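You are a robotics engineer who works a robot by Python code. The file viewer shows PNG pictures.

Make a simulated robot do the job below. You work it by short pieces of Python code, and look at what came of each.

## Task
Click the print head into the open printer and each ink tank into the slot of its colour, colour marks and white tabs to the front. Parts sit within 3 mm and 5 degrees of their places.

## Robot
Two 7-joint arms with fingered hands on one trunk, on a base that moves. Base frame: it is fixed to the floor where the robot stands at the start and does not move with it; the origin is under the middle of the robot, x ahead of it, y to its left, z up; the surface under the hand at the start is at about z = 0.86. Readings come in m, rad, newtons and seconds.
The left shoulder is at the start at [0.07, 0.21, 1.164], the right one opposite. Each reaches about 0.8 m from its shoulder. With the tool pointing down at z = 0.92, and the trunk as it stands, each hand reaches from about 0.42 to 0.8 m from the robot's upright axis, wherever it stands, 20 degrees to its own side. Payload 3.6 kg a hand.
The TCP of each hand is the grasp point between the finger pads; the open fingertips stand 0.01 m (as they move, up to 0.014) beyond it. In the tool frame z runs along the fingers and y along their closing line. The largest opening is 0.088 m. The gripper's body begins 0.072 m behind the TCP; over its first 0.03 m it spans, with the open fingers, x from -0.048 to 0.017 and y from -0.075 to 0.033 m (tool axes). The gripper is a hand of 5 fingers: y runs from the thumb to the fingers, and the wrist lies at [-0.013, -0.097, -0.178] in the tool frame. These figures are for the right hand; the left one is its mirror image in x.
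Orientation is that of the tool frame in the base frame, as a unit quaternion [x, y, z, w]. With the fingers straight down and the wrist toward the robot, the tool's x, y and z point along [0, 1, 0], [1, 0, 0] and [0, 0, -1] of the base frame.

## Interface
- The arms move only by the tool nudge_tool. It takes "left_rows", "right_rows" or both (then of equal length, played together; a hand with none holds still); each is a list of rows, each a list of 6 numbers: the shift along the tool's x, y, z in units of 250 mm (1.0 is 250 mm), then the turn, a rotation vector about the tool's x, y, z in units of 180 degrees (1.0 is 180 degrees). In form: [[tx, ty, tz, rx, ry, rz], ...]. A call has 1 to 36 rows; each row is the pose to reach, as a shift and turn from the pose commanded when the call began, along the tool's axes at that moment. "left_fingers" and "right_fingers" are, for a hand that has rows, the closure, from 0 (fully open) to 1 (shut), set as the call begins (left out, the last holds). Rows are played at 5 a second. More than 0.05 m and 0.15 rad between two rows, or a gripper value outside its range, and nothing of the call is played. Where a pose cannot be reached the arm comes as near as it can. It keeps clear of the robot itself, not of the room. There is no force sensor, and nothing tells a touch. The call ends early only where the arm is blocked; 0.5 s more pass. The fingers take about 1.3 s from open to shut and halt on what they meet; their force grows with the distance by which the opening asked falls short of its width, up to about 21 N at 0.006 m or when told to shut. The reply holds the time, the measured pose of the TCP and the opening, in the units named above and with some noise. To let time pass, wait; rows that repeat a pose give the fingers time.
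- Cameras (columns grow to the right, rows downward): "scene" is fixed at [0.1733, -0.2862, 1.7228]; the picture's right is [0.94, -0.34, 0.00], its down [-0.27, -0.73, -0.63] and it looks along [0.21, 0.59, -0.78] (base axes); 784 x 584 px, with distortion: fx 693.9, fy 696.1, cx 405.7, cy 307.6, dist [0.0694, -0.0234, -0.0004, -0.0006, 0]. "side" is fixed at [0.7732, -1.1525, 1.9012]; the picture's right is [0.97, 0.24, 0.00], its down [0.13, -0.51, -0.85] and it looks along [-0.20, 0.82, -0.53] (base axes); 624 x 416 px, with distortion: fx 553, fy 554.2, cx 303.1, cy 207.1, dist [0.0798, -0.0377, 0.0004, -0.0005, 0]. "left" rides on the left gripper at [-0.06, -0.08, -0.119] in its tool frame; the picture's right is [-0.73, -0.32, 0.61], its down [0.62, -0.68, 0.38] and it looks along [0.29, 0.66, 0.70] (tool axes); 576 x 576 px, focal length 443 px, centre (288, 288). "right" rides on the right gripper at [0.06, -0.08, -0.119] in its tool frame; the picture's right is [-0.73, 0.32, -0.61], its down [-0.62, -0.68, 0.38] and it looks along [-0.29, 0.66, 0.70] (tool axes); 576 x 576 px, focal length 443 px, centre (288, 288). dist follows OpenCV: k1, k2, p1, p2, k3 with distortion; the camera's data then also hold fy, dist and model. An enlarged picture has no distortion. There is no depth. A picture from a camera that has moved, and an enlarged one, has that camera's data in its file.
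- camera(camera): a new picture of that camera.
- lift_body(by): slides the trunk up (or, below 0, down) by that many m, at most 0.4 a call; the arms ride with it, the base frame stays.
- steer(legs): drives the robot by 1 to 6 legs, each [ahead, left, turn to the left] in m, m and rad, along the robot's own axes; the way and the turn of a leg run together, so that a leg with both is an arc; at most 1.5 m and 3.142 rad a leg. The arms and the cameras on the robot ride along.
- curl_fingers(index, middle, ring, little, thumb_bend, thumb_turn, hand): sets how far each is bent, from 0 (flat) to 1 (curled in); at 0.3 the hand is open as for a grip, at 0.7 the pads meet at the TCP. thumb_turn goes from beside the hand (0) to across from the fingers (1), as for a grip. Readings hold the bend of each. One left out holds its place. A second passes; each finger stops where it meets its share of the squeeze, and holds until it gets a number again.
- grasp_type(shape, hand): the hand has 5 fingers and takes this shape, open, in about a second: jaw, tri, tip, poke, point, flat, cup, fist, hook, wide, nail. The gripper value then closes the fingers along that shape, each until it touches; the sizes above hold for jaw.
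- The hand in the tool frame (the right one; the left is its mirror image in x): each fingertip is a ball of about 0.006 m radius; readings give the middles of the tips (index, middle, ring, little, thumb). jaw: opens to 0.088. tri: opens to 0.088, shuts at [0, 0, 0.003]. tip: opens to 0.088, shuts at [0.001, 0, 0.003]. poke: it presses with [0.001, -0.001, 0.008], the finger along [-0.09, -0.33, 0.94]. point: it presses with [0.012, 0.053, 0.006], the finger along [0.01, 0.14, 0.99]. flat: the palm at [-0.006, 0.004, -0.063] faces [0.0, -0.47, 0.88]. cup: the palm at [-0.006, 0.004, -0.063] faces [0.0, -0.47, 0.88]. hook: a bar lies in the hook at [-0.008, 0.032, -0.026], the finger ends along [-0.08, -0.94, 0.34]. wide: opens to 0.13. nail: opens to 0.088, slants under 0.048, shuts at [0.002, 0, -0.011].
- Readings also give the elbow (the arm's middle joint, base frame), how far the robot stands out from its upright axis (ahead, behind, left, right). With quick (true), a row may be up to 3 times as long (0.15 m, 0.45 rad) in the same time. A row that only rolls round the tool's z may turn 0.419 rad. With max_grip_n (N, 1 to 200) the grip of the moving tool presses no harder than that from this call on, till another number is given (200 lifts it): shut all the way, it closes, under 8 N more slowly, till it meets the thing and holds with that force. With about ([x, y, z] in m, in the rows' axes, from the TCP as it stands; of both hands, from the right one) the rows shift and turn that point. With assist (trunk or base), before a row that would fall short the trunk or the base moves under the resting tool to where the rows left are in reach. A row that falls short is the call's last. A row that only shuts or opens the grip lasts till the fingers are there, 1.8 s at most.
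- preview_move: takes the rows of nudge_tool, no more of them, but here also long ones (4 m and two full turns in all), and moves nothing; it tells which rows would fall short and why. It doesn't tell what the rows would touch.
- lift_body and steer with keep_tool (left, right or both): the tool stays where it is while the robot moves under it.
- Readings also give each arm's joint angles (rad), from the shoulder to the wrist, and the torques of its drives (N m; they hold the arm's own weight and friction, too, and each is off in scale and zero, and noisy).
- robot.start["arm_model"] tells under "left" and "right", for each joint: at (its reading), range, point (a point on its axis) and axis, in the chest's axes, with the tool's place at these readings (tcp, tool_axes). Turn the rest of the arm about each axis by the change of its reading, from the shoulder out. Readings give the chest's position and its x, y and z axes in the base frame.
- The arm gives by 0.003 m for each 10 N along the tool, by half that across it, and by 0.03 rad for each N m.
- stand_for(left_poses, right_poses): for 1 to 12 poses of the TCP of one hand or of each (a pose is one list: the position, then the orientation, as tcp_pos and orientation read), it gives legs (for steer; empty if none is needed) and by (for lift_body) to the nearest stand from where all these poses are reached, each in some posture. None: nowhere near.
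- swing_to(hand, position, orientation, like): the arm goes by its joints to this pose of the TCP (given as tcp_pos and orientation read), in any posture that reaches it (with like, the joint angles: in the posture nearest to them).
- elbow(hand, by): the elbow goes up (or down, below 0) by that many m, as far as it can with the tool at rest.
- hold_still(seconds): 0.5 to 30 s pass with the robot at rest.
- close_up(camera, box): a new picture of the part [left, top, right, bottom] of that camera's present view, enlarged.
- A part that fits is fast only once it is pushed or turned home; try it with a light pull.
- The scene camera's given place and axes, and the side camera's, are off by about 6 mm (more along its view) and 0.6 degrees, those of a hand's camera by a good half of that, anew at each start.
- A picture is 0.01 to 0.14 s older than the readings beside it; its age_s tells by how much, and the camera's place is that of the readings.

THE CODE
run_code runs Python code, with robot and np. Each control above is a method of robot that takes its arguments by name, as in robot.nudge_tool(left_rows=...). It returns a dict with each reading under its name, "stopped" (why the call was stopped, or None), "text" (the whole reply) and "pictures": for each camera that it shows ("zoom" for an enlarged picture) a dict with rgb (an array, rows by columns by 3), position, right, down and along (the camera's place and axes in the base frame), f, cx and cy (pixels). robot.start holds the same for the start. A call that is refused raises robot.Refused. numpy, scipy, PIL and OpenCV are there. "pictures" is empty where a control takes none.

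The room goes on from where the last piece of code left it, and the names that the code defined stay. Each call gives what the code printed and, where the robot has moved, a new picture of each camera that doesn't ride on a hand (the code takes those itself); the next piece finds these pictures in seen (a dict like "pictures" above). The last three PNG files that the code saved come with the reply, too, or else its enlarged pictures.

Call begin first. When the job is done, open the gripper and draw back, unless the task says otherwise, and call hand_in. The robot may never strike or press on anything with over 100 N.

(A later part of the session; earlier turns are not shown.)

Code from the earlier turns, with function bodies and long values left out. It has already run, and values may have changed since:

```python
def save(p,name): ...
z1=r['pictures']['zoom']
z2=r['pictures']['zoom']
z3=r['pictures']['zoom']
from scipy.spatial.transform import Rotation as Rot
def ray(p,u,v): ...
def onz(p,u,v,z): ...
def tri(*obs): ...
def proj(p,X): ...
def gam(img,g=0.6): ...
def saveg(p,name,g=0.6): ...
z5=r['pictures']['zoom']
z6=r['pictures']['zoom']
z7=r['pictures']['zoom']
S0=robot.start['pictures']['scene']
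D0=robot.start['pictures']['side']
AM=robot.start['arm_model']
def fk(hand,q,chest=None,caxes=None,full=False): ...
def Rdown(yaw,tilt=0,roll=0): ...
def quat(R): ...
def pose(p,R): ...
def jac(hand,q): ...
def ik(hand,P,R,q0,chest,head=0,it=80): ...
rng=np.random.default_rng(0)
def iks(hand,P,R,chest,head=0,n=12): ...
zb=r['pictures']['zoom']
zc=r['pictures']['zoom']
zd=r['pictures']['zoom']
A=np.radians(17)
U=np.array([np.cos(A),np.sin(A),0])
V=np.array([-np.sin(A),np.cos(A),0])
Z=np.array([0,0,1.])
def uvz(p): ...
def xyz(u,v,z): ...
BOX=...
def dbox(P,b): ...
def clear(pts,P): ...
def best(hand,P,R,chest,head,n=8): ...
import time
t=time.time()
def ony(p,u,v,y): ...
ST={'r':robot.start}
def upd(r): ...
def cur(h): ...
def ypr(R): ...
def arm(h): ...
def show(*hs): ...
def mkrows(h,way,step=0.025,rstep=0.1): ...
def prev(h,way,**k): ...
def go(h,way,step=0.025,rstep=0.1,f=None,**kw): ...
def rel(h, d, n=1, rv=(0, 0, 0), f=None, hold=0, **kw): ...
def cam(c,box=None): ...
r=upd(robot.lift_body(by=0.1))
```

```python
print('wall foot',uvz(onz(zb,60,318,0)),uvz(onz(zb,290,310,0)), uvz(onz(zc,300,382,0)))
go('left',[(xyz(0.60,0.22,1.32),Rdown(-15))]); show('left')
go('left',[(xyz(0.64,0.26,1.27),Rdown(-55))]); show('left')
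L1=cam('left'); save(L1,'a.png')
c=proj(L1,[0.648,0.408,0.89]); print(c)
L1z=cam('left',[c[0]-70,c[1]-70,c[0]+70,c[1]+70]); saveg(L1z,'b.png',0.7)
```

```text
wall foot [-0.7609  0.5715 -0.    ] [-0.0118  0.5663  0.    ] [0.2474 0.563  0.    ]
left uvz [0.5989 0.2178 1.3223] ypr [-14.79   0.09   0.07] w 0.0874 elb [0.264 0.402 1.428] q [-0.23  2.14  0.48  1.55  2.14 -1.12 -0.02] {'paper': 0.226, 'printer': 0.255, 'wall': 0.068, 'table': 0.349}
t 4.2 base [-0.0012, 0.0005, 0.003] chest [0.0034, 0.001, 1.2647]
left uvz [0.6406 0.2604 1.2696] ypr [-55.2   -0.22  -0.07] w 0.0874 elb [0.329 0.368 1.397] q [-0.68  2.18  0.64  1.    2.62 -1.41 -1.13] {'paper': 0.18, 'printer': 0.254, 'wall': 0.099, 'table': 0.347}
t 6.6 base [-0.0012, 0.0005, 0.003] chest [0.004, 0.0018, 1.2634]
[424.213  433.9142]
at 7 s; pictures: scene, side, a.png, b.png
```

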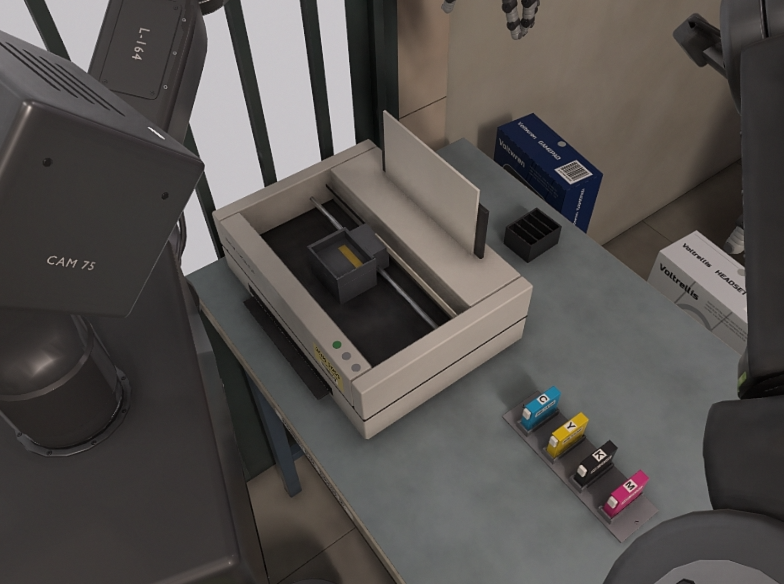

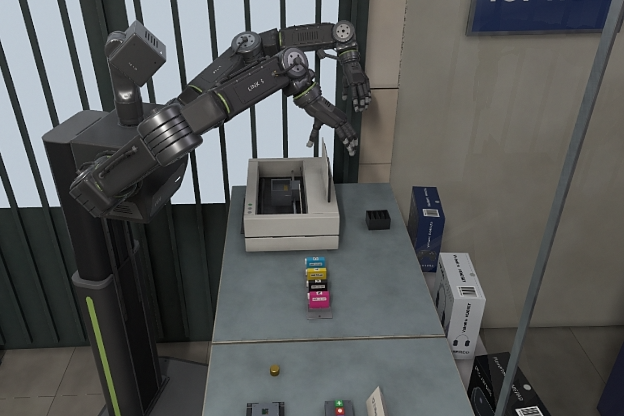

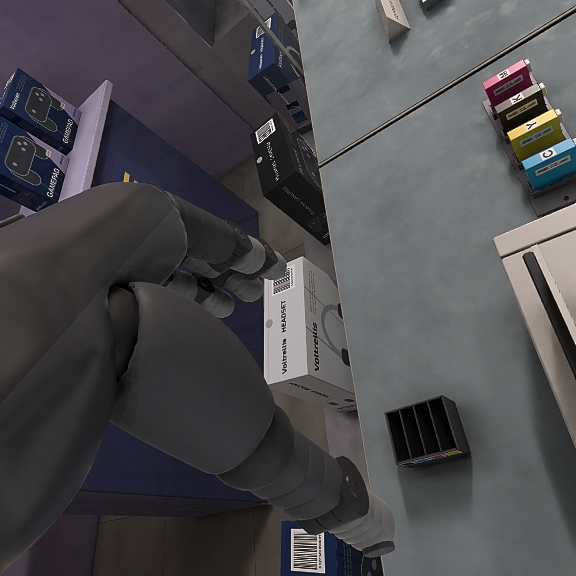

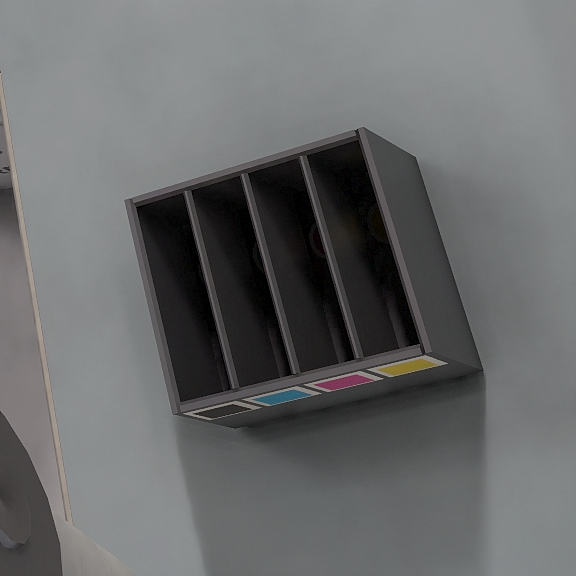

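```python
OBS=[]
def ob(c,p,**pts):
    meta={k:v for k,v in p.items() if k!='rgb'}
    for n,uv in pts.items(): OBS.append((c,meta,n,uv))
ob('scene',z2,h0a=(236,236),h0b=(436,114),h0c=(599,236),h0d=(400,366),h0cb=(573,347),h0db=(378,475),h0ab=(220,347))
ob('side',z5,h0a=(190,136),h0b=(376,128),h0c=(408,211),h0d=(219,219),h0cb=(400,301),h0db=(212,310),h0ab=(184,225))
ob('left',L1z,h0a=(431,351),h0b=(174,413),h0c=(125,201),h0d=(363,127),h0db=(416,157),h0ab=(484,369))
ob('scene',z1,ca=(181,276),cb=(368,180),cc=(518,335),cd=(329,437),cdb=(346,558),ccb=(523,460),g1=(333,283),g2=(365,266))
ob('side',z6,ca=(243,109),cb=(396,106),cc=(402,197),cd=(242,201),cdb=(247,317),ccb=(402,314),g1=(342,160),g2=(368,159))
ob('scene',z3,Cb=(310,52),Cc=(333,75),Yb=(398,138),Yc=(422,163),Kb=(490,227),Kc=(515,253),Mb=(588,323),Mc=(615,350))
ob('side',z7,Cb=(352,41),Cc=(354,60),Yb=(361,105),Yc=(363,124),Kb=(369,172),Kc=(371,193),Mb=(379,242),Mc=(381,264))
L1t=cam('left',[455,50,576,200]); save(L1t,'a.png')
go('right',[([0.50,-0.17,1.30],Rdown(50))]); show('right')
prev('left',[([0.72,0.17,1.38],Rdown(-10,-35))])
```

```text
right uvz [ 0.427  -0.3107  1.3   ] ypr [49.87 -0.4  -0.1 ] w 0.0878 elb [ 0.099 -0.495  1.38 ] q [ 2.19  0.94 -1.7   1.73  2.02 -1.22 -0.03] {'paper': 0.522, 'printer': 0.429, 'wall': 0.693, 'table': 0.396}
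t 9.8 base [-0.0012, 0.0005, 0.003] chest [0.0024, 0.0001, 1.2632]
preview 14 every row is in reach
left fingertips at the last pose, as now bent (base frame): [[0.758, 0.158, 1.408], [0.762, 0.171, 1.407], [0.763, 0.185, 1.41], [0.754, 0.2, 1.422], [0.679, 0.177, 1.351]]
at 10 s; pictures: scene, side, a.png
```

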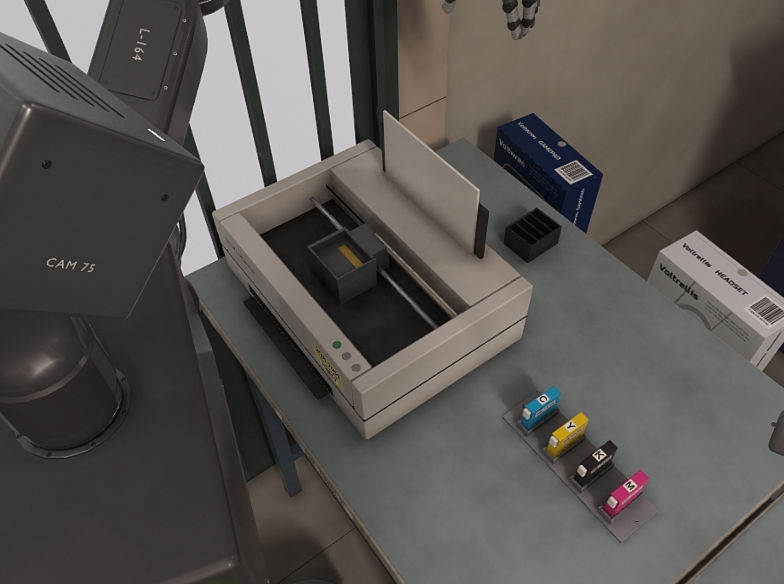

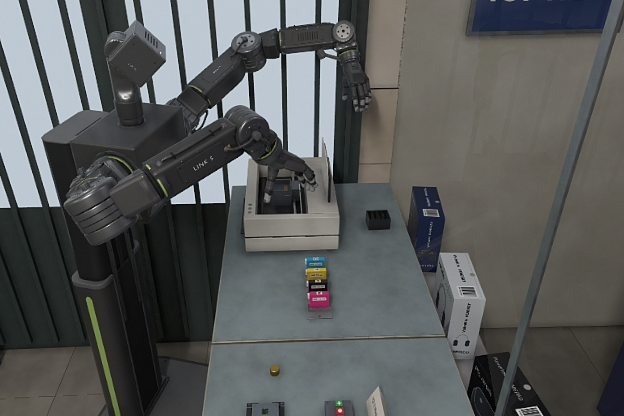

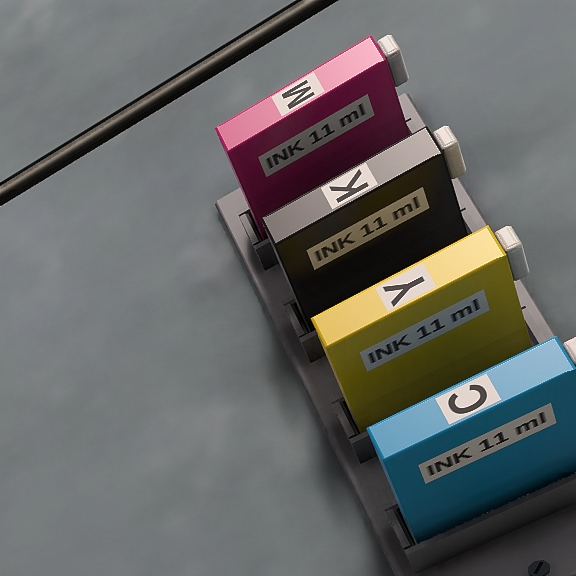

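```python
ob('left',L1t,Mc=(216,127),Mb=(228,150),Kc=(262,216),Kb=(274,243),Yc=(312,317),Yb=(326,346),Cc=(367,427),Cb=(383,459))
go('left',[([0.72,0.15,1.38],Rdown(-10,-35))]); show('left'); print(ST['r']['left_elbow'],ST['r']['stands out'])
for bu,bv,hd,dz in [(0.15,0.06,17,0.1),(0.19,0.06,17,0.1),(0.19,0.06,17,0.05),(0.15,0.06,25,0.1),(0.17,0.06,22,0.1)]:
    ch=xyz(bu,bv,1.163+dz)
    for name,P,R in [('pick',[0.648,0.408,0.89],Rdown(109)),('hover',[0.648,0.408,1.0],Rdown(109)),('set150',xyz(0.67,-0.08,0.89),Rdown(150)),('set197',xyz(0.67,-0.08,0.89),Rdown(197))]:
        o=best('right',P,R,ch,np.radians(hd))
        print(bu,bv,hd,dz,name,len(o),*((round(o[0][1],2),min(o[0][2].values()),o[0][3].round(2),uvz(o[0][4]).round(2)) if o else []))
```

```text
left uvz [ 0.7313 -0.069   1.3816] ypr [-10.31 -35.2    0.03] w 0.0874 elb [0.402 0.25  1.39 ] q [-1.07  2.55  1.43  1.29  1.15 -0.77  0.8 ] {'paper': 0.224, 'printer': 0.251, 'wall': 0.222, 'table': 0.348}
t 13.4 base [-0.0012, 0.0005, 0.003] chest [0.0049, -0.0004, 1.2635]
[0.3113, 0.3561, 1.3899] [0.773, 0.267, 0.426, 0.511]
0.15 0.06 17 0.1 pick 0
0.15 0.06 17 0.1 hover 6 0.06 0.072 [ 1.41 -0.35 -1.6   0.19  2.13 -1.16 -1.23] [ 0.49 -0.02  1.22]
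0.15 0.06 17 0.1 set150 8 0.17 0.068 [ 1.51  0.31 -2.33  0.91 -0.42  1.24  0.96] [ 0.51 -0.23  1.23]
0.15 0.06 17 0.1 set197 0
0.19 0.06 17 0.1 pick 7 0.21 0.068 [ 1.2  -0.19 -1.58  0.52  1.93 -0.93 -1.13] [ 0.53 -0.06  1.16]
0.19 0.06 17 0.1 hover 8 0.36 0.113 [ 1.42 -0.04 -1.62  0.88  1.96 -0.97 -0.85] [ 0.56 -0.11  1.22]
0.19 0.06 17 0.1 set150 8 0.28 0.068 [ 1.51  0.48 -2.18  1.21  2.49 -1.14 -2.01] [ 0.54 -0.27  1.23]
0.19 0.06 17 0.1 set197 5 0.0 0.068 [ 1.59  0.14 -2.5   1.01  2.57 -1.41 -2.7 ] [ 0.56 -0.18  1.25]
0.19 0.06 17 0.05 pick 8 0.31 0.068 [ 1.3  -0.1  -1.61  0.75  1.93 -0.93 -0.97] [ 0.55 -0.09  1.13]
0.19 0.06 17 0.05 hover 7 0.38 0.113 [ 1.5  -0.02 -1.58  0.93  1.96 -1.03 -0.79] [ 0.56 -0.12  1.19]
0.19 0.06 17 0.05 set150 7 0.12 0.068 [ 1.45  0.6  -1.85  1.31  2.23 -1.29 -1.81] [ 0.52 -0.3   1.17]
0.19 0.06 17 0.05 set197 0
0.15 0.06 25 0.1 pick 8 0.31 0.068 [ 1.24 -0.09 -1.66  0.42  2.13 -0.94 -1.24] [ 0.52 -0.04  1.16]
0.15 0.06 25 0.1 hover 8 0.42 0.109 [ 1.42  0.1  -1.6   0.83  1.99 -0.99 -0.91] [ 0.55 -0.1   1.22]
0.15 0.06 25 0.1 set150 7 0.24 0.068 [ 1.51  0.6  -2.2   1.13  2.54 -1.17 -2.08] [ 0.53 -0.26  1.23]
0.15 0.06 25 0.1 set197 0
0.17 0.06 22 0.1 pick 7 0.32 0.068 [ 1.23 -0.08 -1.63  0.55  2.02 -0.9  -1.14] [ 0.53 -0.07  1.16]
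0.17 0.06 22 0.1 hover 8 0.45 0.113 [ 1.43  0.06 -1.62  0.89  1.97 -0.97 -0.86] [ 0.56 -0.11  1.22]
0.17 0.06 22 0.1 set150 7 0.26 0.068 [ 1.49  0.59 -2.14  1.2   2.46 -1.16 -2.01] [ 0.53 -0.27  1.23]
0.17 0.06 22 0.1 set197 4 0.01 0.068 [ 1.61  0.22 -2.56  1.   -0.53  1.41  0.41] [ 0.56 -0.17  1.25]
at 13 s; pictures: scene, side
```

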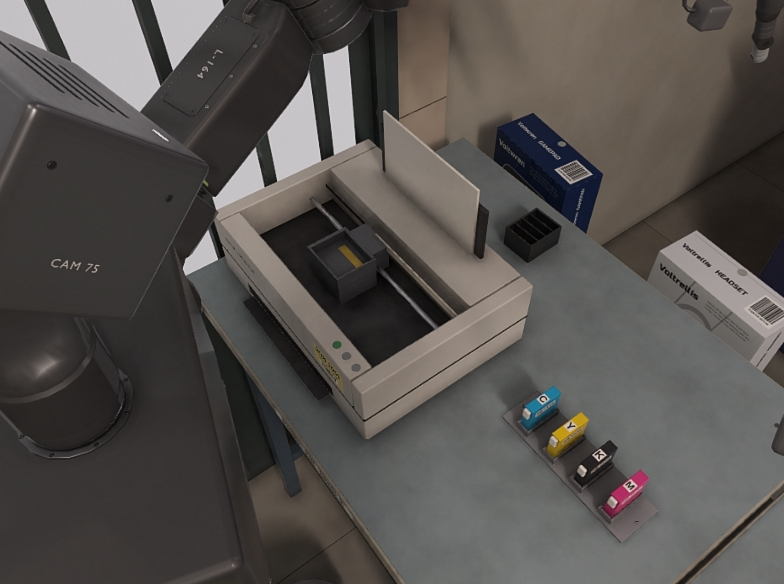

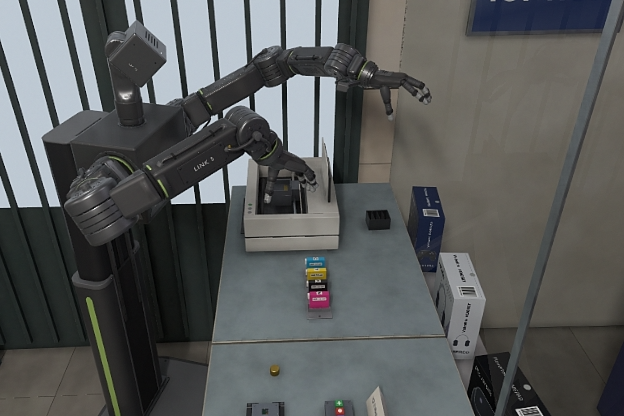

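```python
r=upd(robot.steer(legs=[[0,0,0.32],[0.10,0.04,0]])); show()
p=cam('side',[0,120,330,416]); saveg(p,'a.png',0.6)
```

```text
STOPPED: stopped in leg 2: the robot was blocked (the scanner: something stands in an arm's way); the commanded pose is now the measured one
left uvz [0.7966 0.1967 1.3815] ypr [  8.06 -35.23   0.06] w 0.0883 elb [0.387 0.397 1.39 ] q [-1.07  2.55  1.43  1.29  1.15 -0.77  0.8 ] {'paper': 0.236, 'printer': 0.246, 'wall': 0.074, 'table': 0.344}
right uvz [ 0.5838 -0.127   1.3008] ypr [67.85 -0.36 -0.05] w 0.0878 elb [ 0.329 -0.4    1.38 ] q [ 2.19  0.94 -1.7   1.73  2.02 -1.22 -0.03] {'paper': 0.355, 'printer': 0.325, 'wall': 0.646, 'table': 0.342}
t 20.1 base [0.0687, 0.0555, 0.317] chest [0.0709, 0.0577, 1.2644]
at 20 s; pictures: scene, side, a.png
```

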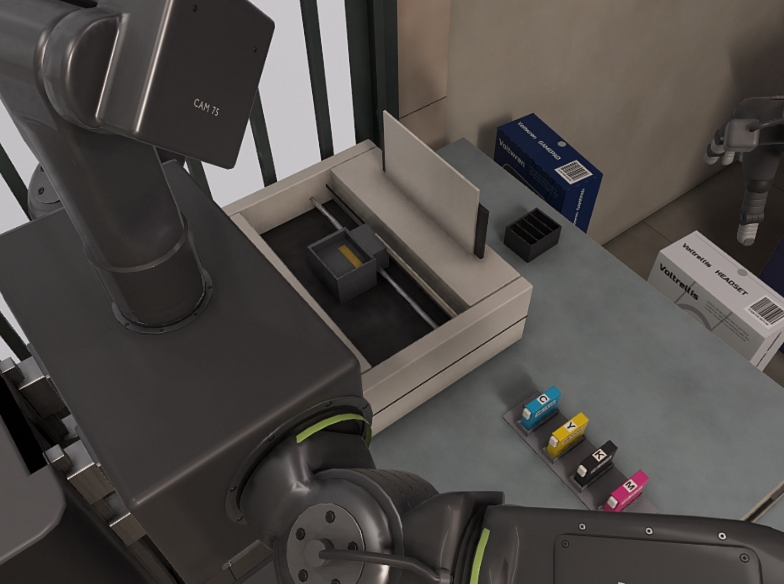

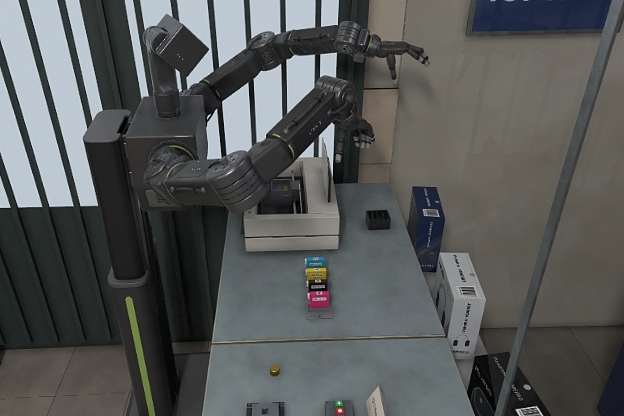

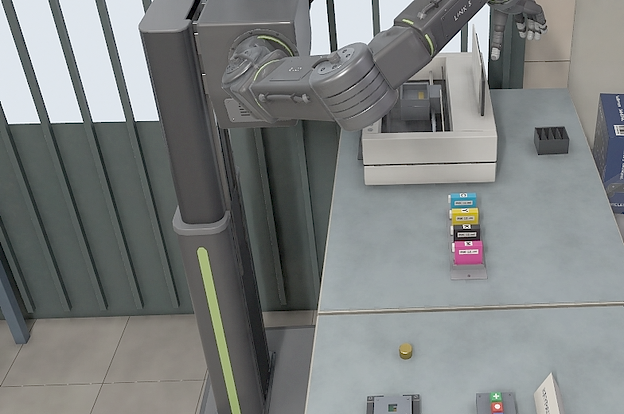

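```python
print(r['text'])
def onv(p,a,b,v):
    o,d=ray(p,a,b); return uvz(o+d*(v-o@V)/(d@V))
def onu(p,a,b,u):
    o,d=ray(p,a,b); return uvz(o+d*(u-o@U)/(d@U))
for v in [0.48,0.52,0.56]:
    print(v,'scene',[onv(S0,*x,v).round(3) for x in [(168,100),(192,150),(245,60),(268,160),(309,20),(325,140)]])
    print(v,'side',[onv(D0,*x,v).round(3) for x in [(212,20),(222,180),(246,20),(252,130),(281,15),(283,140),(318,20),(316,140)]])
pa=cam('side',[150,0,450,200]); save(pa,'a.png')
pb=cam('right'); save(pb,'b.png')
pc=cam('left'); save(pc,'c.png')
```

```text
time_s: 20.1
left_tcp_pos: [0.7043, 0.421, 1.3815]
left_orientation: [0.625, 0.72, 0.229, 0.198]
left_gripper_width: 0.0883
left_shape: jaw
left_bend: [0.3, 0.3, 0.31, 0.3, 0.3, 0.97]
left_fingertips: [[-0.0049, 0.0492, 0.0025], [0.0087, 0.05, 0.0034], [0.0228, 0.049, 0.0009], [0.036, 0.0477, -0.0167], [0.0001, -0.0505, 0.0016]]
left_joint angles: [-1.068, 2.553, 1.429, 1.293, 1.148, -0.773, 0.805]
left_joint torques: [15.17, 1.53, 5.2, -2.04, -0.75, 0.87, 0.05]
left_elbow: [0.2537, 0.4923, 1.3905]
right_tcp_pos: [0.5954, 0.0492, 1.3008]
right_orientation: [0.192, 0.981, 0.003, 0.001]
right_gripper_width: 0.0878
right_shape: jaw
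right_bend: [0.3, 0.3, 0.3, 0.3, 0.3, 0.97]
right_fingertips: [[0.0045, 0.0486, 0.0016], [-0.0086, 0.05, 0.0026], [-0.0233, 0.0499, -0.0002], [-0.0361, 0.0472, -0.0161], [-0.0002, -0.0502, 0.0004]]
right_joint angles: [2.189, 0.939, -1.698, 1.733, 2.018, -1.223, -0.033]
right_joint torques: [9.61, -5.55, 4.57, -2.66, 0.02, 0.79, 0.1]
right_elbow: [0.4318, -0.2865, 1.3797]
trunk travel left (down, up): [-0.8, 0.14]
robot x, y, heading: [0.0687, 0.0555, 0.317]
stands out: [0.771, 0.267, 0.426, 0.51]
chest position: [0.0709, 0.0577, 1.2644]
chest axes: [[0.95, 0.3123, -0.0022], [-0.3123, 0.95, 0.0003], [0.0022, 0.0004, 1.0]]
stopped in leg 2: the robot was blocked (the scanner: something stands in an arm's way); the commanded pose is now the measured one
0.48 scene [array([0.305, 0.48 , 1.183]), array([0.315, 0.48 , 1.098]), array([0.42 , 0.48 , 1.198]), array([0.424, 0.48 , 1.029]), array([0.523, 0.48 , 1.219]), array([0.526, 0.48 , 1.019])]
0.48 side [array([0.215, 0.48 , 1.47 ]), array([0.2  , 0.48 , 0.898]), array([0.321, 0.48 , 1.469]), array([0.321, 0.48 , 1.096]), array([0.432, 0.48 , 1.483]), array([0.429, 0.48 , 1.055]), array([0.549, 0.48 , 1.467]), array([0.548, 0.48 , 1.052])]
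0.52 scene [array([0.316, 0.52 , 1.156]), array([0.327, 0.52 , 1.067]), array([0.436, 0.52 , 1.172]), array([0.441, 0.52 , 0.994]), array([0.545, 0.52 , 1.194]), array([0.549, 0.52 , 0.984])]
0.52 side [array([0.211, 0.52 , 1.46 ]), array([0.196, 0.52 , 0.876]), array([0.32, 0.52, 1.46]), array([0.319, 0.52 , 1.078]), array([0.433, 0.52 , 1.474]), array([0.43 , 0.52 , 1.036]), array([0.552, 0.52 , 1.457]), array([0.551, 0.52 , 1.033])]
0.56 scene [array([0.327, 0.56 , 1.129]), array([0.339, 0.56 , 1.036]), array([0.453, 0.56 , 1.145]), array([0.458, 0.56 , 0.96 ]), array([0.567, 0.56 , 1.169]), array([0.571, 0.56 , 0.949])]
0.56 side [array([0.207, 0.56 , 1.451]), array([0.191, 0.56 , 0.854]), array([0.318, 0.56 , 1.45 ]), array([0.317, 0.56 , 1.06 ]), array([0.433, 0.56 , 1.465]), array([0.431, 0.56 , 1.017]), array([0.555, 0.56 , 1.447]), array([0.554, 0.56 , 1.014])]
at 20 s; pictures: a.png, b.png, c.png
```

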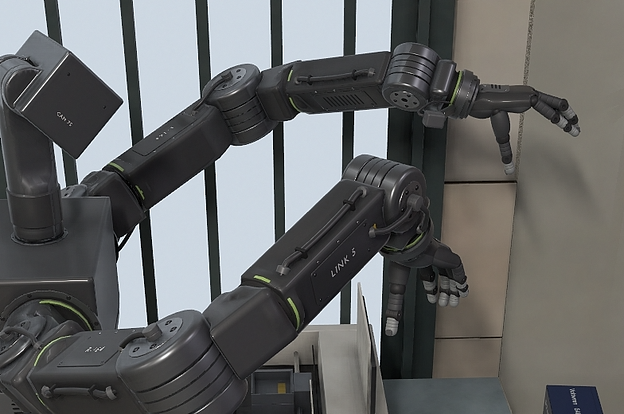

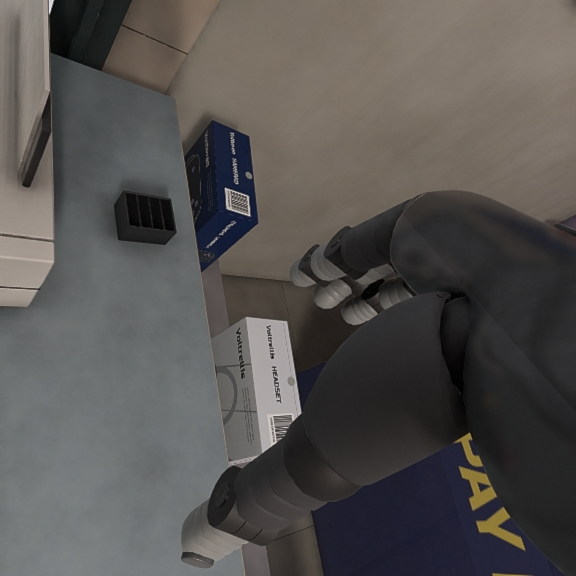

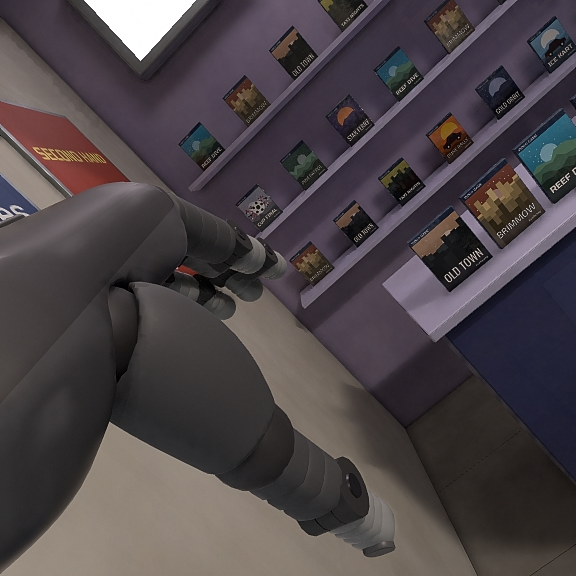

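```python
BOX['wall']=([-1,0.505,0],[1.5,0.7,2.5])
R1=pb
R1z=cam('right',[100,170,200,270]); saveg(R1z,'a.png',0.6)
go('left',[(xyz(0.80,0.13,1.55),Rdown(5,-65))]); show('left')
r=upd(robot.elbow(hand='left',by=-0.15)); show('left'); print(r['stands out'])
```

```text
left uvz [0.7969 0.1903 1.4024] ypr [  7.77 -39.    -0.07] w 0.0883 elb [0.388 0.398 1.389] q [-1.08  2.56  1.48  1.3   1.08 -0.77  0.83] {'paper': 0.234, 'printer': 0.245, 'wall': 0.05, 'table': 0.344}
t 21.1 base [0.0687, 0.0555, 0.317] chest [0.0713, 0.0581, 1.2642]
left uvz [0.7974 0.1904 1.4022] ypr [  7.63 -38.9    0.04] w 0.0883 elb [0.388 0.398 1.384] q [-1.1   2.56  1.52  1.3   1.06 -0.79  0.81] {'paper': 0.227, 'printer': 0.243, 'wall': 0.05, 'table': 0.343}
t 22.1 base [0.0687, 0.0555, 0.317] chest [0.0723, 0.0583, 1.2631]
[0.77, 0.267, 0.423, 0.51]
at 22 s; pictures: scene, side, a.png
```

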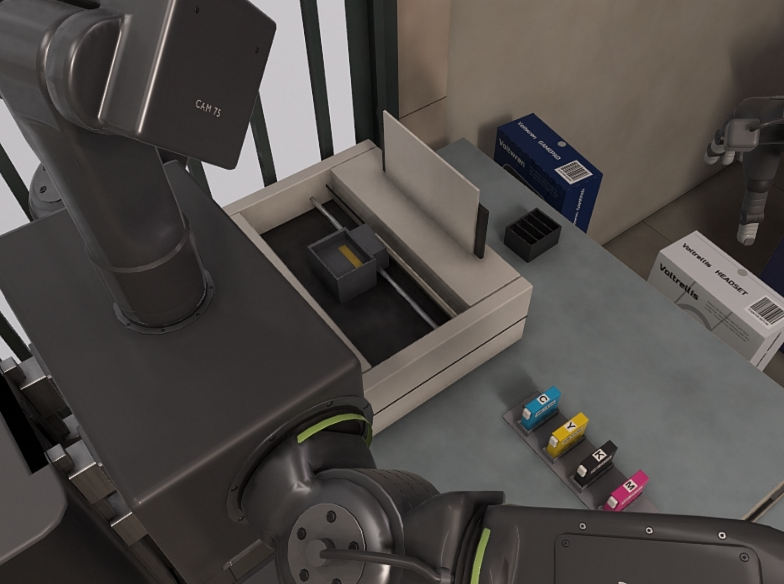

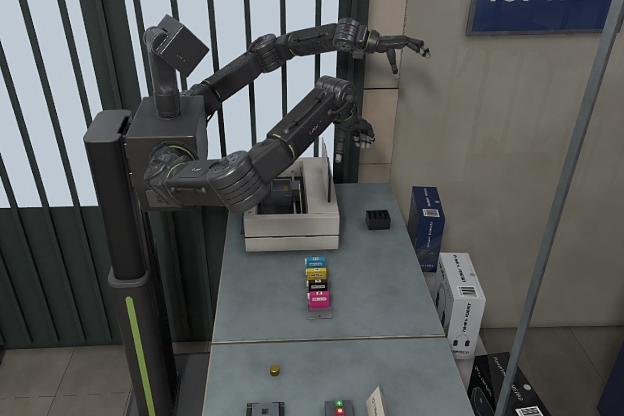

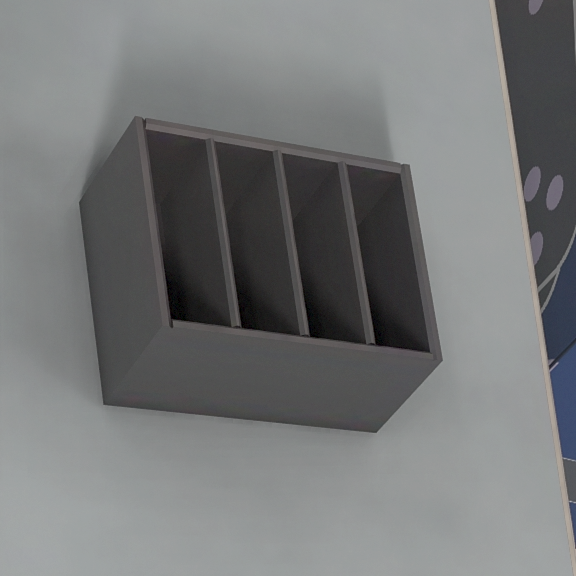

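```python
ob('right',R1z,h0a=(136,116),h0b=(409,165),h0c=(443,360),h0d=(166,327),h0cb=(376,432),h0db=(104,404),h0ab=(80,203))
r=upd(robot.steer(legs=[[-0.12,-0.03,0],[0,-0.11,0],[0,0,-0.317]])); show()
ch=np.array(r['chest position']); hd=r['robot x, y, heading'][2]
C=Rot.from_euler('z',hd).as_matrix()
for Pr,Rr in [([0.66,0.16,0.27],Rdown(0,-65)),([0.70,0.18,0.30],Rdown(0,-75)),([0.6,0.18,0.35],Rdown(0,-80))]:
    P=ch+C@np.array(Pr); R=C@Rr
    for q0 in ([1.0,0.3,-0.3,1.3,0,-0.8,0],[1.0,0.1,0,1.3,0.3,-0.8,0.3]):
        q,e,pts=ik('left',P,R,q0,ch,hd); print(Pr,q.round(2),round(e,4),(pts[3]-ch).round(2),(pts[5]-ch).round(2))
```

```text
left uvz [ 0.6903 -0.1809  1.4025] ypr [-10.31 -38.91  -0.05] w 0.0883 elb [0.365 0.14  1.383] q [-1.1   2.55  1.52  1.3   1.07 -0.79  0.81] {'paper': 0.24, 'printer': 0.266, 'wall': 0.305, 'table': 0.359}
right uvz [ 0.3922 -0.418   1.3013] ypr [50.01 -0.47  0.05] w 0.0878 elb [ 0.062 -0.6    1.379] q [ 2.19  0.94 -1.7   1.73  2.02 -1.23 -0.03] {'paper': 0.627, 'printer': 0.52, 'wall': 0.778, 'table': 0.414}
t 25.7 base [-0.0007, -0.1107, 0.002] chest [0.001, -0.115, 1.2639]
[0.66, 0.16, 0.27] [ 1.42  0.08 -0.2   1.55  0.   -1.18  0.22] 0.0 [ 0.37  0.23 -0.02] [0.46 0.17 0.26]
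[0.66, 0.16, 0.27] [ 1.42  0.09 -0.21  1.55  0.01 -1.18  0.23] 0.0 [ 0.37  0.23 -0.02] [0.46 0.17 0.26]
[0.7, 0.18, 0.3] [ 1.45  0.09 -0.17  1.35 -0.01 -0.84  0.2 ] 0.0 [ 0.37  0.23 -0.01] [0.5  0.19 0.25]
[0.7, 0.18, 0.3] [ 1.45  0.11 -0.2   1.35  0.   -0.84  0.23] 0.0 [ 0.37  0.24 -0.01] [0.5  0.19 0.25]
[0.6, 0.18, 0.35] [ 1.47  0.13 -0.17  1.67  0.01 -1.09  0.21] 0.0001 [ 0.37  0.24 -0.  ] [0.41 0.19 0.29]
[0.6, 0.18, 0.35] [ 1.47  0.14 -0.18  1.67  0.02 -1.09  0.22] 0.0001 [ 0.37  0.25 -0.  ] [0.41 0.19 0.29]
at 26 s; pictures: scene, side
```

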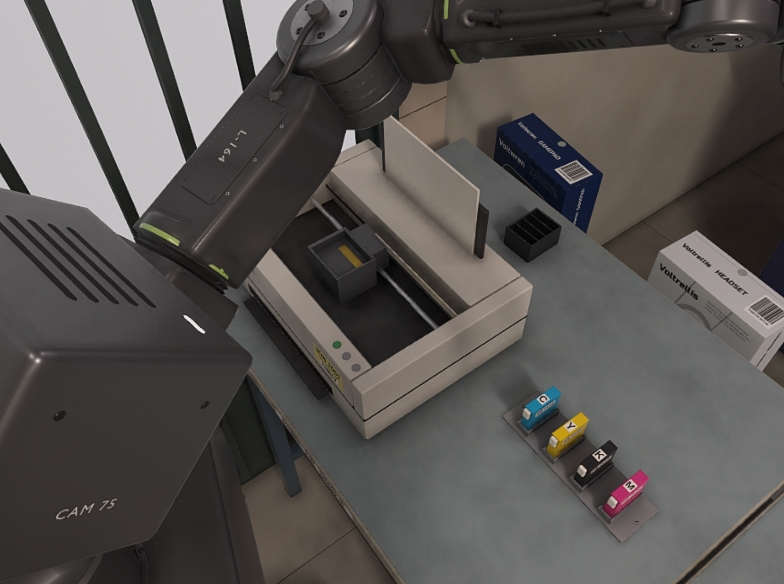

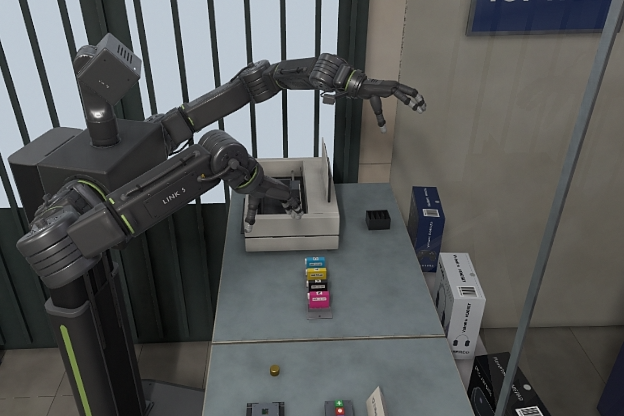

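```python
def simswing(h,q1,n=11):
    r=ST['r']; q0=np.array(r[h+'_joint angles'])
    for s in np.linspace(0,1,n):
        P,R,pts=fk(h,q0+(np.array(q1)-q0)*s,np.array(r['chest position']),r['chest axes'],True)
        print(round(s,2),'tcp',uvz(P).round(2),'wr',uvz(pts[5]).round(2),'el',uvz(pts[3]).round(2),{k:float(v) for k,v in clear(pts,P).items()})
qpark=[1.55,0.12,-0.2,1.4,0.0,-0.95,0.2]
simswing('left',qpark)
```

```text
0.0 tcp [ 0.69 -0.18  1.41] wr [ 0.53 -0.08  1.48] el [0.37 0.14 1.39] {'paper': 0.24, 'printer': 0.266, 'wall': 0.305, 'table': 0.359}
0.1 tcp [0.71 0.01 1.51] wr [0.52 0.05 1.55] el [0.32 0.22 1.41] {'paper': 0.291, 'printer': 0.275, 'wall': 0.226, 'table': 0.359}
0.2 tcp [0.68 0.21 1.56] wr [0.48 0.19 1.57] el [0.26 0.29 1.4 ] {'paper': 0.321, 'printer': 0.276, 'wall': 0.158, 'table': 0.359}
0.3 tcp [0.63 0.37 1.54] wr [0.44 0.31 1.55] el [0.22 0.34 1.36] {'paper': 0.324, 'printer': 0.276, 'wall': 0.11, 'table': 0.359}
0.4 tcp [0.59 0.48 1.47] wr [0.41 0.39 1.49] el [0.2  0.36 1.29] {'paper': 0.29, 'printer': 0.245, 'wall': 0.024, 'table': 0.356}
0.5 tcp [0.6  0.51 1.37] wr [0.42 0.42 1.41] el [0.21 0.35 1.22] {'paper': 0.217, 'printer': 0.175, 'wall': -0.008, 'table': 0.288}
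0.6 tcp [0.65 0.47 1.3 ] wr [0.47 0.39 1.35] el [0.25 0.31 1.16] {'paper': 0.138, 'printer': 0.11, 'wall': 0.027, 'table': 0.233}
0.7 tcp [0.72 0.36 1.28] wr [0.52 0.32 1.33] el [0.31 0.25 1.14] {'paper': 0.103, 'printer': 0.081, 'wall': 0.12, 'table': 0.211}
0.8 tcp [0.76 0.21 1.34] wr [0.56 0.2  1.37] el [0.36 0.18 1.16] {'paper': 0.093, 'printer': 0.098, 'wall': 0.253, 'table': 0.228}
0.9 tcp [0.75 0.04 1.47] wr [0.55 0.07 1.46] el [0.39 0.09 1.21] {'paper': 0.111, 'printer': 0.151, 'wall': 0.353, 'table': 0.281}
1.0 tcp [ 0.65 -0.12  1.62] wr [ 0.47 -0.06  1.56] el [0.39 0.01 1.29] {'paper': 0.184, 'printer': 0.221, 'wall': 0.375, 'table': 0.344}
at 26 s; pictures: none, as the robot has not moved
```

```python
def simpath(h,qs,n=5):
    r=ST['r']; q0=np.array(r[h+'_joint angles'])
    for q1 in qs:
        for s in np.linspace(0,1,n)[1:]:
            P,R,pts=fk(h,q0+(np.array(q1)-q0)*s,np.array(r['chest position']),r['chest axes'],True)
            print(round(s,2),'tcp',uvz(P).round(2),'wr',uvz(pts[5]).round(2),'el',uvz(pts[3]).round(2),{k:float(v) for k,v in clear(pts,P).items()})
        q0=np.array(q1); print()
qs=[[-0.3,2.15,0.6,1.85,1.3,-0.8,0.7],[0.6,1.5,-0.4,2.1,0.9,-0.8,0.7],[1.3,0.7,-0.7,1.8,0.4,-0.9,0.5],qpark]
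simpath('left',qs)
```

```text
0.25 tcp [ 0.67 -0.13  1.41] wr [ 0.51 -0.05  1.5 ] el [0.34 0.18 1.42] {'paper': 0.281, 'printer': 0.274, 'wall': 0.268, 'table': 0.359}
0.5 tcp [ 0.66 -0.07  1.41] wr [ 0.49 -0.01  1.5 ] el [0.3  0.21 1.43] {'paper': 0.305, 'printer': 0.276, 'wall': 0.23, 'table': 0.359}
0.75 tcp [ 0.64 -0.    1.39] wr [0.47 0.04 1.48] el [0.27 0.25 1.44] {'paper': 0.269, 'printer': 0.276, 'wall': 0.194, 'table': 0.359}
1.0 tcp [0.61 0.05 1.35] wr [0.45 0.08 1.46] el [0.24 0.28 1.43] {'paper': 0.228, 'printer': 0.276, 'wall': 0.16, 'table': 0.359}

0.25 tcp [0.61 0.12 1.33] wr [0.44 0.15 1.44] el [0.21 0.32 1.4 ] {'paper': 0.193, 'printer': 0.276, 'wall': 0.121, 'table': 0.359}
0.5 tcp [0.6  0.16 1.28] wr [0.43 0.18 1.39] el [0.19 0.35 1.35] {'paper': 0.154, 'printer': 0.276, 'wall': 0.096, 'table': 0.359}
0.75 tcp [0.59 0.14 1.24] wr [0.43 0.18 1.35] el [0.2  0.36 1.3 ] {'paper': 0.111, 'printer': 0.25, 'wall': 0.087, 'table': 0.359}
1.0 tcp [0.59 0.09 1.21] wr [0.43 0.15 1.31] el [0.22 0.35 1.25] {'paper': 0.079, 'printer': 0.205, 'wall': 0.094, 'table': 0.323}

0.25 tcp [0.62 0.06 1.24] wr [0.45 0.13 1.32] el [0.26 0.33 1.22] {'paper': 0.095, 'printer': 0.159, 'wall': 0.12, 'table': 0.285}
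0.5 tcp [0.65 0.01 1.28] wr [0.47 0.09 1.34] el [0.3  0.29 1.2 ] {'paper': 0.138, 'printer': 0.136, 'wall': 0.16, 'table': 0.266}
0.75 tcp [ 0.66 -0.06  1.34] wr [0.48 0.04 1.37] el [0.34 0.23 1.2 ] {'paper': 0.14, 'printer': 0.138, 'wall': 0.211, 'table': 0.268}
1.0 tcp [ 0.65 -0.13  1.4 ] wr [ 0.47 -0.03  1.41] el [0.38 0.18 1.22] {'paper': 0.123, 'printer': 0.16, 'wall': 0.27, 'table': 0.29}

0.25 tcp [ 0.65 -0.13  1.48] wr [ 0.47 -0.04  1.46] el [0.39 0.13 1.23] {'paper': 0.117, 'printer': 0.173, 'wall': 0.31, 'table': 0.303}
0.5 tcp [ 0.65 -0.12  1.54] wr [ 0.47 -0.04  1.5 ] el [0.4  0.09 1.25] {'paper': 0.125, 'printer': 0.189, 'wall': 0.352, 'table': 0.319}
0.75 tcp [ 0.65 -0.12  1.59] wr [ 0.47 -0.05  1.53] el [0.4  0.05 1.27] {'paper': 0.149, 'printer': 0.206, 'wall': 0.375, 'table': 0.336}
1.0 tcp [ 0.65 -0.12  1.62] wr [ 0.47 -0.06  1.56] el [0.39 0.01 1.29] {'paper': 0.184, 'printer': 0.221, 'wall': 0.375, 'table': 0.344}
at 26 s; pictures: none, as the robot has not moved
```

```python
def swingq(h,q):
    r=ST['r']; P,R=fk(h,q,np.array(r['chest position']),r['chest axes'])
    R=Rot.from_matrix(R)
    r=upd(robot.swing_to(hand=h,position=[float(x) for x in P],orientation=R.as_quat().tolist(),like=[float(x) for x in q])); show(h); return r
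qs[1]=[0.8,1.5,-0.4,2.1,0.9,-0.6,0.7]
for q in qs:
    r=swingq('left',q)
    if r['stopped'] or np.abs(np.array(r['left_joint angles'])-q).max()>0.4: print('deviates'); break
print(r['stands out'])
```

```text
left uvz [0.6092 0.0464 1.3498] ypr [ -9.69 -26.97  15.36] w 0.0883 elb [0.234 0.285 1.432] q [-0.29  2.16  0.59  1.86  1.3  -0.8   0.71] {'paper': 0.23, 'printer': 0.276, 'wall': 0.161, 'table': 0.359}
t 28.2 base [-0.0007, -0.1107, 0.002] chest [-0.0, -0.1149, 1.263]
left uvz [0.5848 0.0597 1.328 ] ypr [-14.4  -49.62   4.03] w 0.0883 elb [0.183 0.344 1.37 ] q [ 0.18  1.92 -0.02  2.1   0.46 -0.33  1.44] {'paper': 0.168, 'printer': 0.276, 'wall': 0.1, 'table': 0.358}
t 29.8 base [-0.0007, -0.1107, 0.002] chest [-0.0021, -0.1137, 1.262]
deviates
[0.591, 0.267, 0.574, 0.509]
at 30 s; pictures: scene, side
```

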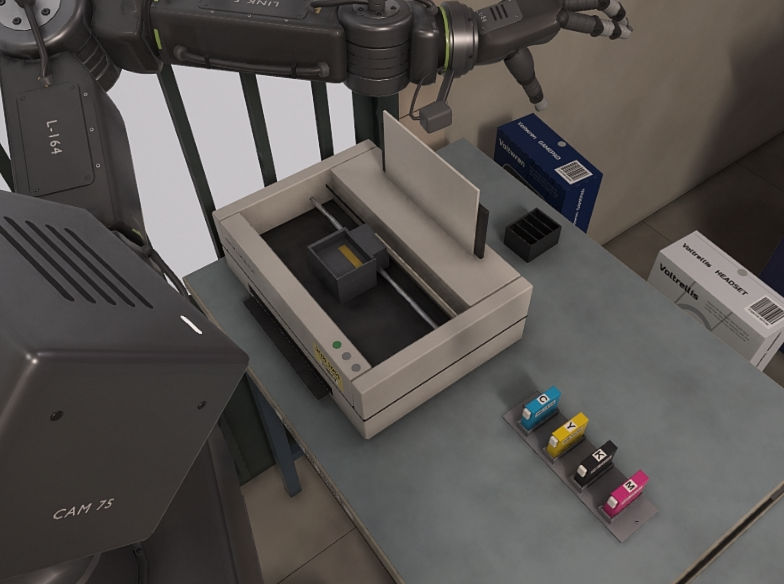

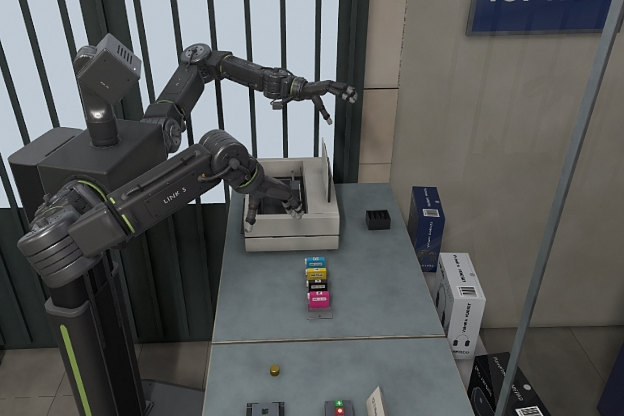

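```python
r=upd(robot.elbow(hand='left',by=-0.17)); show('left')
if r['left_joint angles'][1]<1.4:
    for q in qs[2:]:
        r=swingq('left',q)
        if r['stopped'] or abs(r['left_joint angles'][1]-q[1])>0.5: print('deviates'); break
print(r['stands out'])
```

```text
left uvz [0.5848 0.0603 1.3278] ypr [-14.11 -49.82   3.95] w 0.0883 elb [0.21  0.354 1.282] q [-0.31  1.62  0.67  2.1   0.87 -0.54  0.82] {'paper': 0.167, 'printer': 0.237, 'wall': 0.091, 'table': 0.349}
t 31.4 base [-0.0007, -0.1107, 0.002] chest [-0.0007, -0.1144, 1.2568]
[0.59, 0.267, 0.582, 0.507]
at 31 s; pictures: scene, side
```

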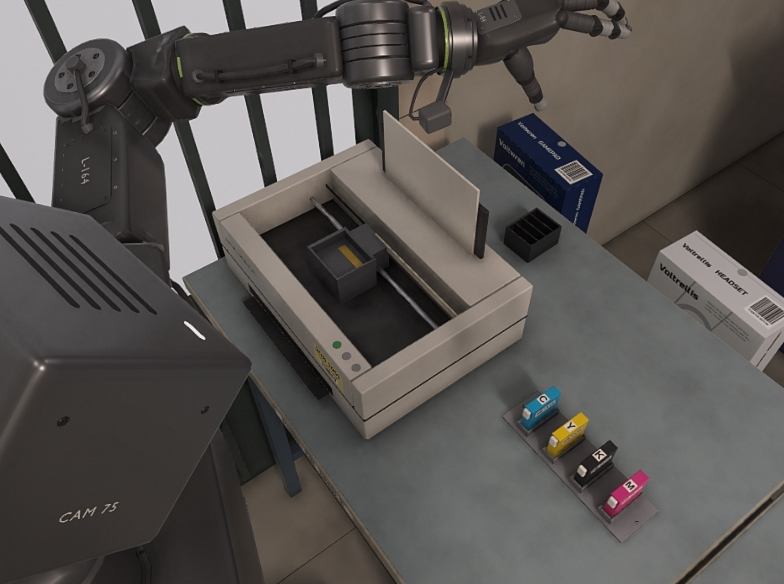

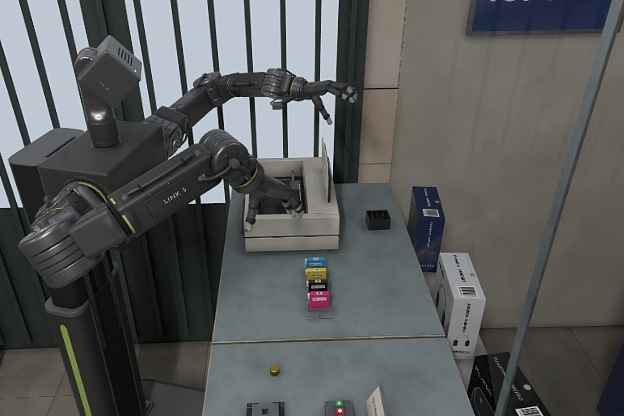

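```python
qm=[1.2,1.15,-0.85,2.0,0.9,-0.7,0.5]
simpath('left',[qm,qs[2]])
```

```text
0.25 tcp [0.59 0.09 1.31] wr [0.42 0.18 1.35] el [0.21 0.36 1.25] {'paper': 0.141, 'printer': 0.205, 'wall': 0.088, 'table': 0.319}
0.5 tcp [0.6  0.07 1.28] wr [0.43 0.17 1.33] el [0.23 0.34 1.22] {'paper': 0.118, 'printer': 0.169, 'wall': 0.1, 'table': 0.287}
0.75 tcp [0.61 0.01 1.27] wr [0.45 0.13 1.32] el [0.26 0.32 1.21] {'paper': 0.121, 'printer': 0.149, 'wall': 0.124, 'table': 0.276}
1.0 tcp [ 0.6  -0.06  1.28] wr [0.45 0.07 1.34] el [0.31 0.29 1.22] {'paper': 0.158, 'printer': 0.162, 'wall': 0.155, 'table': 0.292}

0.25 tcp [ 0.62 -0.08  1.31] wr [0.46 0.04 1.35] el [0.33 0.26 1.22] {'paper': 0.156, 'printer': 0.157, 'wall': 0.18, 'table': 0.287}
0.5 tcp [ 0.63 -0.1   1.34] wr [0.47 0.02 1.37] el [0.35 0.24 1.21] {'paper': 0.149, 'printer': 0.154, 'wall': 0.208, 'table': 0.284}
0.75 tcp [ 0.64 -0.11  1.37] wr [ 0.47 -0.    1.39] el [0.36 0.21 1.21] {'paper': 0.134, 'printer': 0.152, 'wall': 0.237, 'table': 0.282}
1.0 tcp [ 0.65 -0.13  1.4 ] wr [ 0.47 -0.03  1.4 ] el [0.38 0.18 1.21] {'paper': 0.121, 'printer': 0.153, 'wall': 0.269, 'table': 0.283}
at 31 s; pictures: none, as the robot has not moved
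```

```python
for q in [qm,qs[2],qpark]:
    r=swingq('left',q)
    if r['stopped'] or abs(r['left_joint angles'][1]-q[1])>0.5 or abs(r['left_joint angles'][0]-q[0])>0.6: print('deviates'); break
print(r['stands out'])
```

```text
left uvz [ 0.6012 -0.0604  1.2771] ypr [-29.75 -44.2    7.73] w 0.0883 elb [0.299 0.298 1.244] q [ 1.33  1.2  -1.03  2.02  0.87 -0.64  0.59] {'paper': 0.163, 'printer': 0.184, 'wall': 0.147, 'table': 0.314}
t 34.3 base [-0.0007, -0.1107, 0.002] chest [0.0003, -0.1136, 1.2601]
left uvz [ 0.6479 -0.1259  1.4004] ypr [-32.63 -60.87  13.98] w 0.0883 elb [0.362 0.218 1.279] q [ 1.61  0.86 -1.14  1.8   0.39 -0.8   0.84] {'paper': 0.164, 'printer': 0.213, 'wall': 0.23, 'table': 0.337}
t 35.7 base [-0.0007, -0.1107, 0.002] chest [0.0012, -0.1136, 1.2575]
left uvz [ 0.6521 -0.1211  1.6083] ypr [ -2.99 -77.15   1.16] w 0.0883 elb [0.396 0.05  1.289] q [ 1.6   0.25 -0.37  1.4   0.06 -0.95  0.37] {'paper': 0.168, 'printer': 0.217, 'wall': 0.375, 'table': 0.339}
t 38.1 base [-0.0007, -0.1107, 0.002] chest [0.0006, -0.1152, 1.2541]
[0.686, 0.267, 0.342, 0.508]
at 38 s; pictures: scene, side
```

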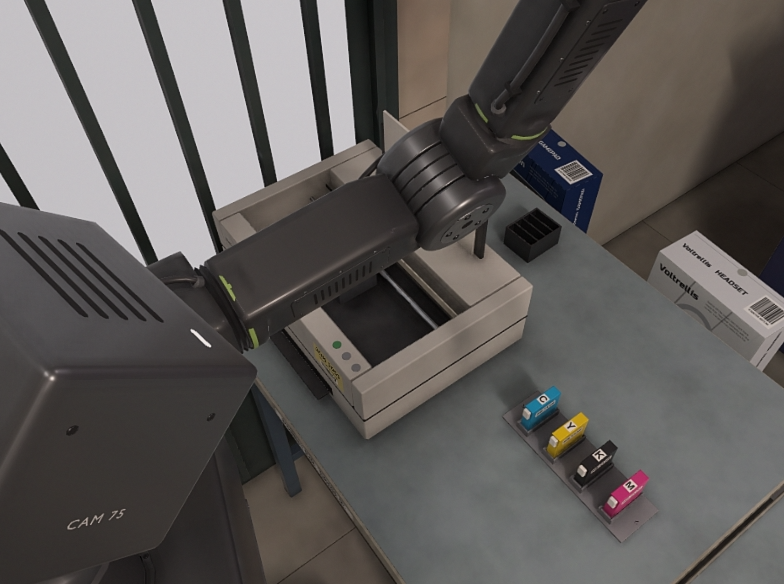

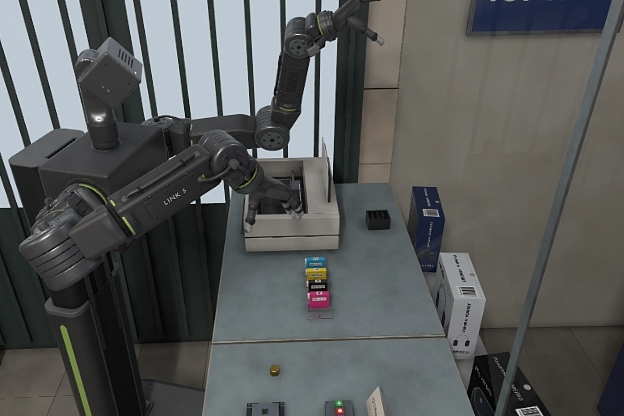

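```python
rel('left',[-0.03,0,0.09],n=4,rv=(0,-10,0)); show('left')
def drive_to(u,v,hd):
    x,y,h=ST['r']['robot x, y, heading']; d=xyz(u,v,0)[:2]-[x,y]
    legs=[]
    if abs(hd-h)>0.01: legs.append([0,0,float(hd-h)]); h=hd
    legs.append([float(d[0]*np.cos(h)+d[1]*np.sin(h)),float(-d[0]*np.sin(h)+d[1]*np.cos(h)),0])
    t0=ST['r']['time_s']; r=upd(robot.steer(legs=legs)); print(legs,'took',r['time_s']-t0,'base uv',uvz(r['robot x, y, heading'])); return r
r=drive_to(-0.02,0.04,0.33)
if not r['stopped']: r=drive_to(0.12,0.05,r['robot x, y, heading'][2])
show()
```

```text
left uvz [ 0.6223 -0.1215  1.6976] ypr [-44.68 -86.64   3.63] w 0.0883 elb [0.384 0.037 1.343] q [ 1.78  0.2  -0.38  1.24  0.06 -0.81  0.32] {'paper': 0.216, 'printer': 0.244, 'wall': 0.375, 'table': 0.35}
t 39.5 base [-0.0007, -0.1107, 0.002] chest [0.0005, -0.1153, 1.2541]
[[0, 0, 0.328], [0.01787639184123865, 0.14514364704114138, 0]] took 3.200000000000003 base uv [-0.0231  0.0382  0.327 ]
[[0.14342298760586755, 0.007425352125668999, 0]] took 1.6999999999999957 base uv [0.1185 0.049  0.334 ]
left uvz [0.7417 0.2462 1.7003] ypr [-28.55 -86.89   3.67] w 0.0883 elb [0.47  0.322 1.346] q [ 1.78  0.2  -0.38  1.24  0.05 -0.82  0.32] {'paper': 0.153, 'printer': 0.218, 'wall': 0.126, 'table': 0.328}
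right uvz [ 0.6183 -0.1097  1.3016] ypr [68.68 -0.51 -0.25] w 0.0878 elb [ 0.372 -0.384  1.373] q [ 2.2   0.93 -1.69  1.72  2.03 -1.25 -0.03] {'paper': 0.342, 'printer': 0.296, 'wall': 0.608, 'table': 0.325}
t 44.4 base [0.099, 0.0815, 0.334] chest [0.1007, 0.0799, 1.2533]
at 44 s; pictures: scene, side
```

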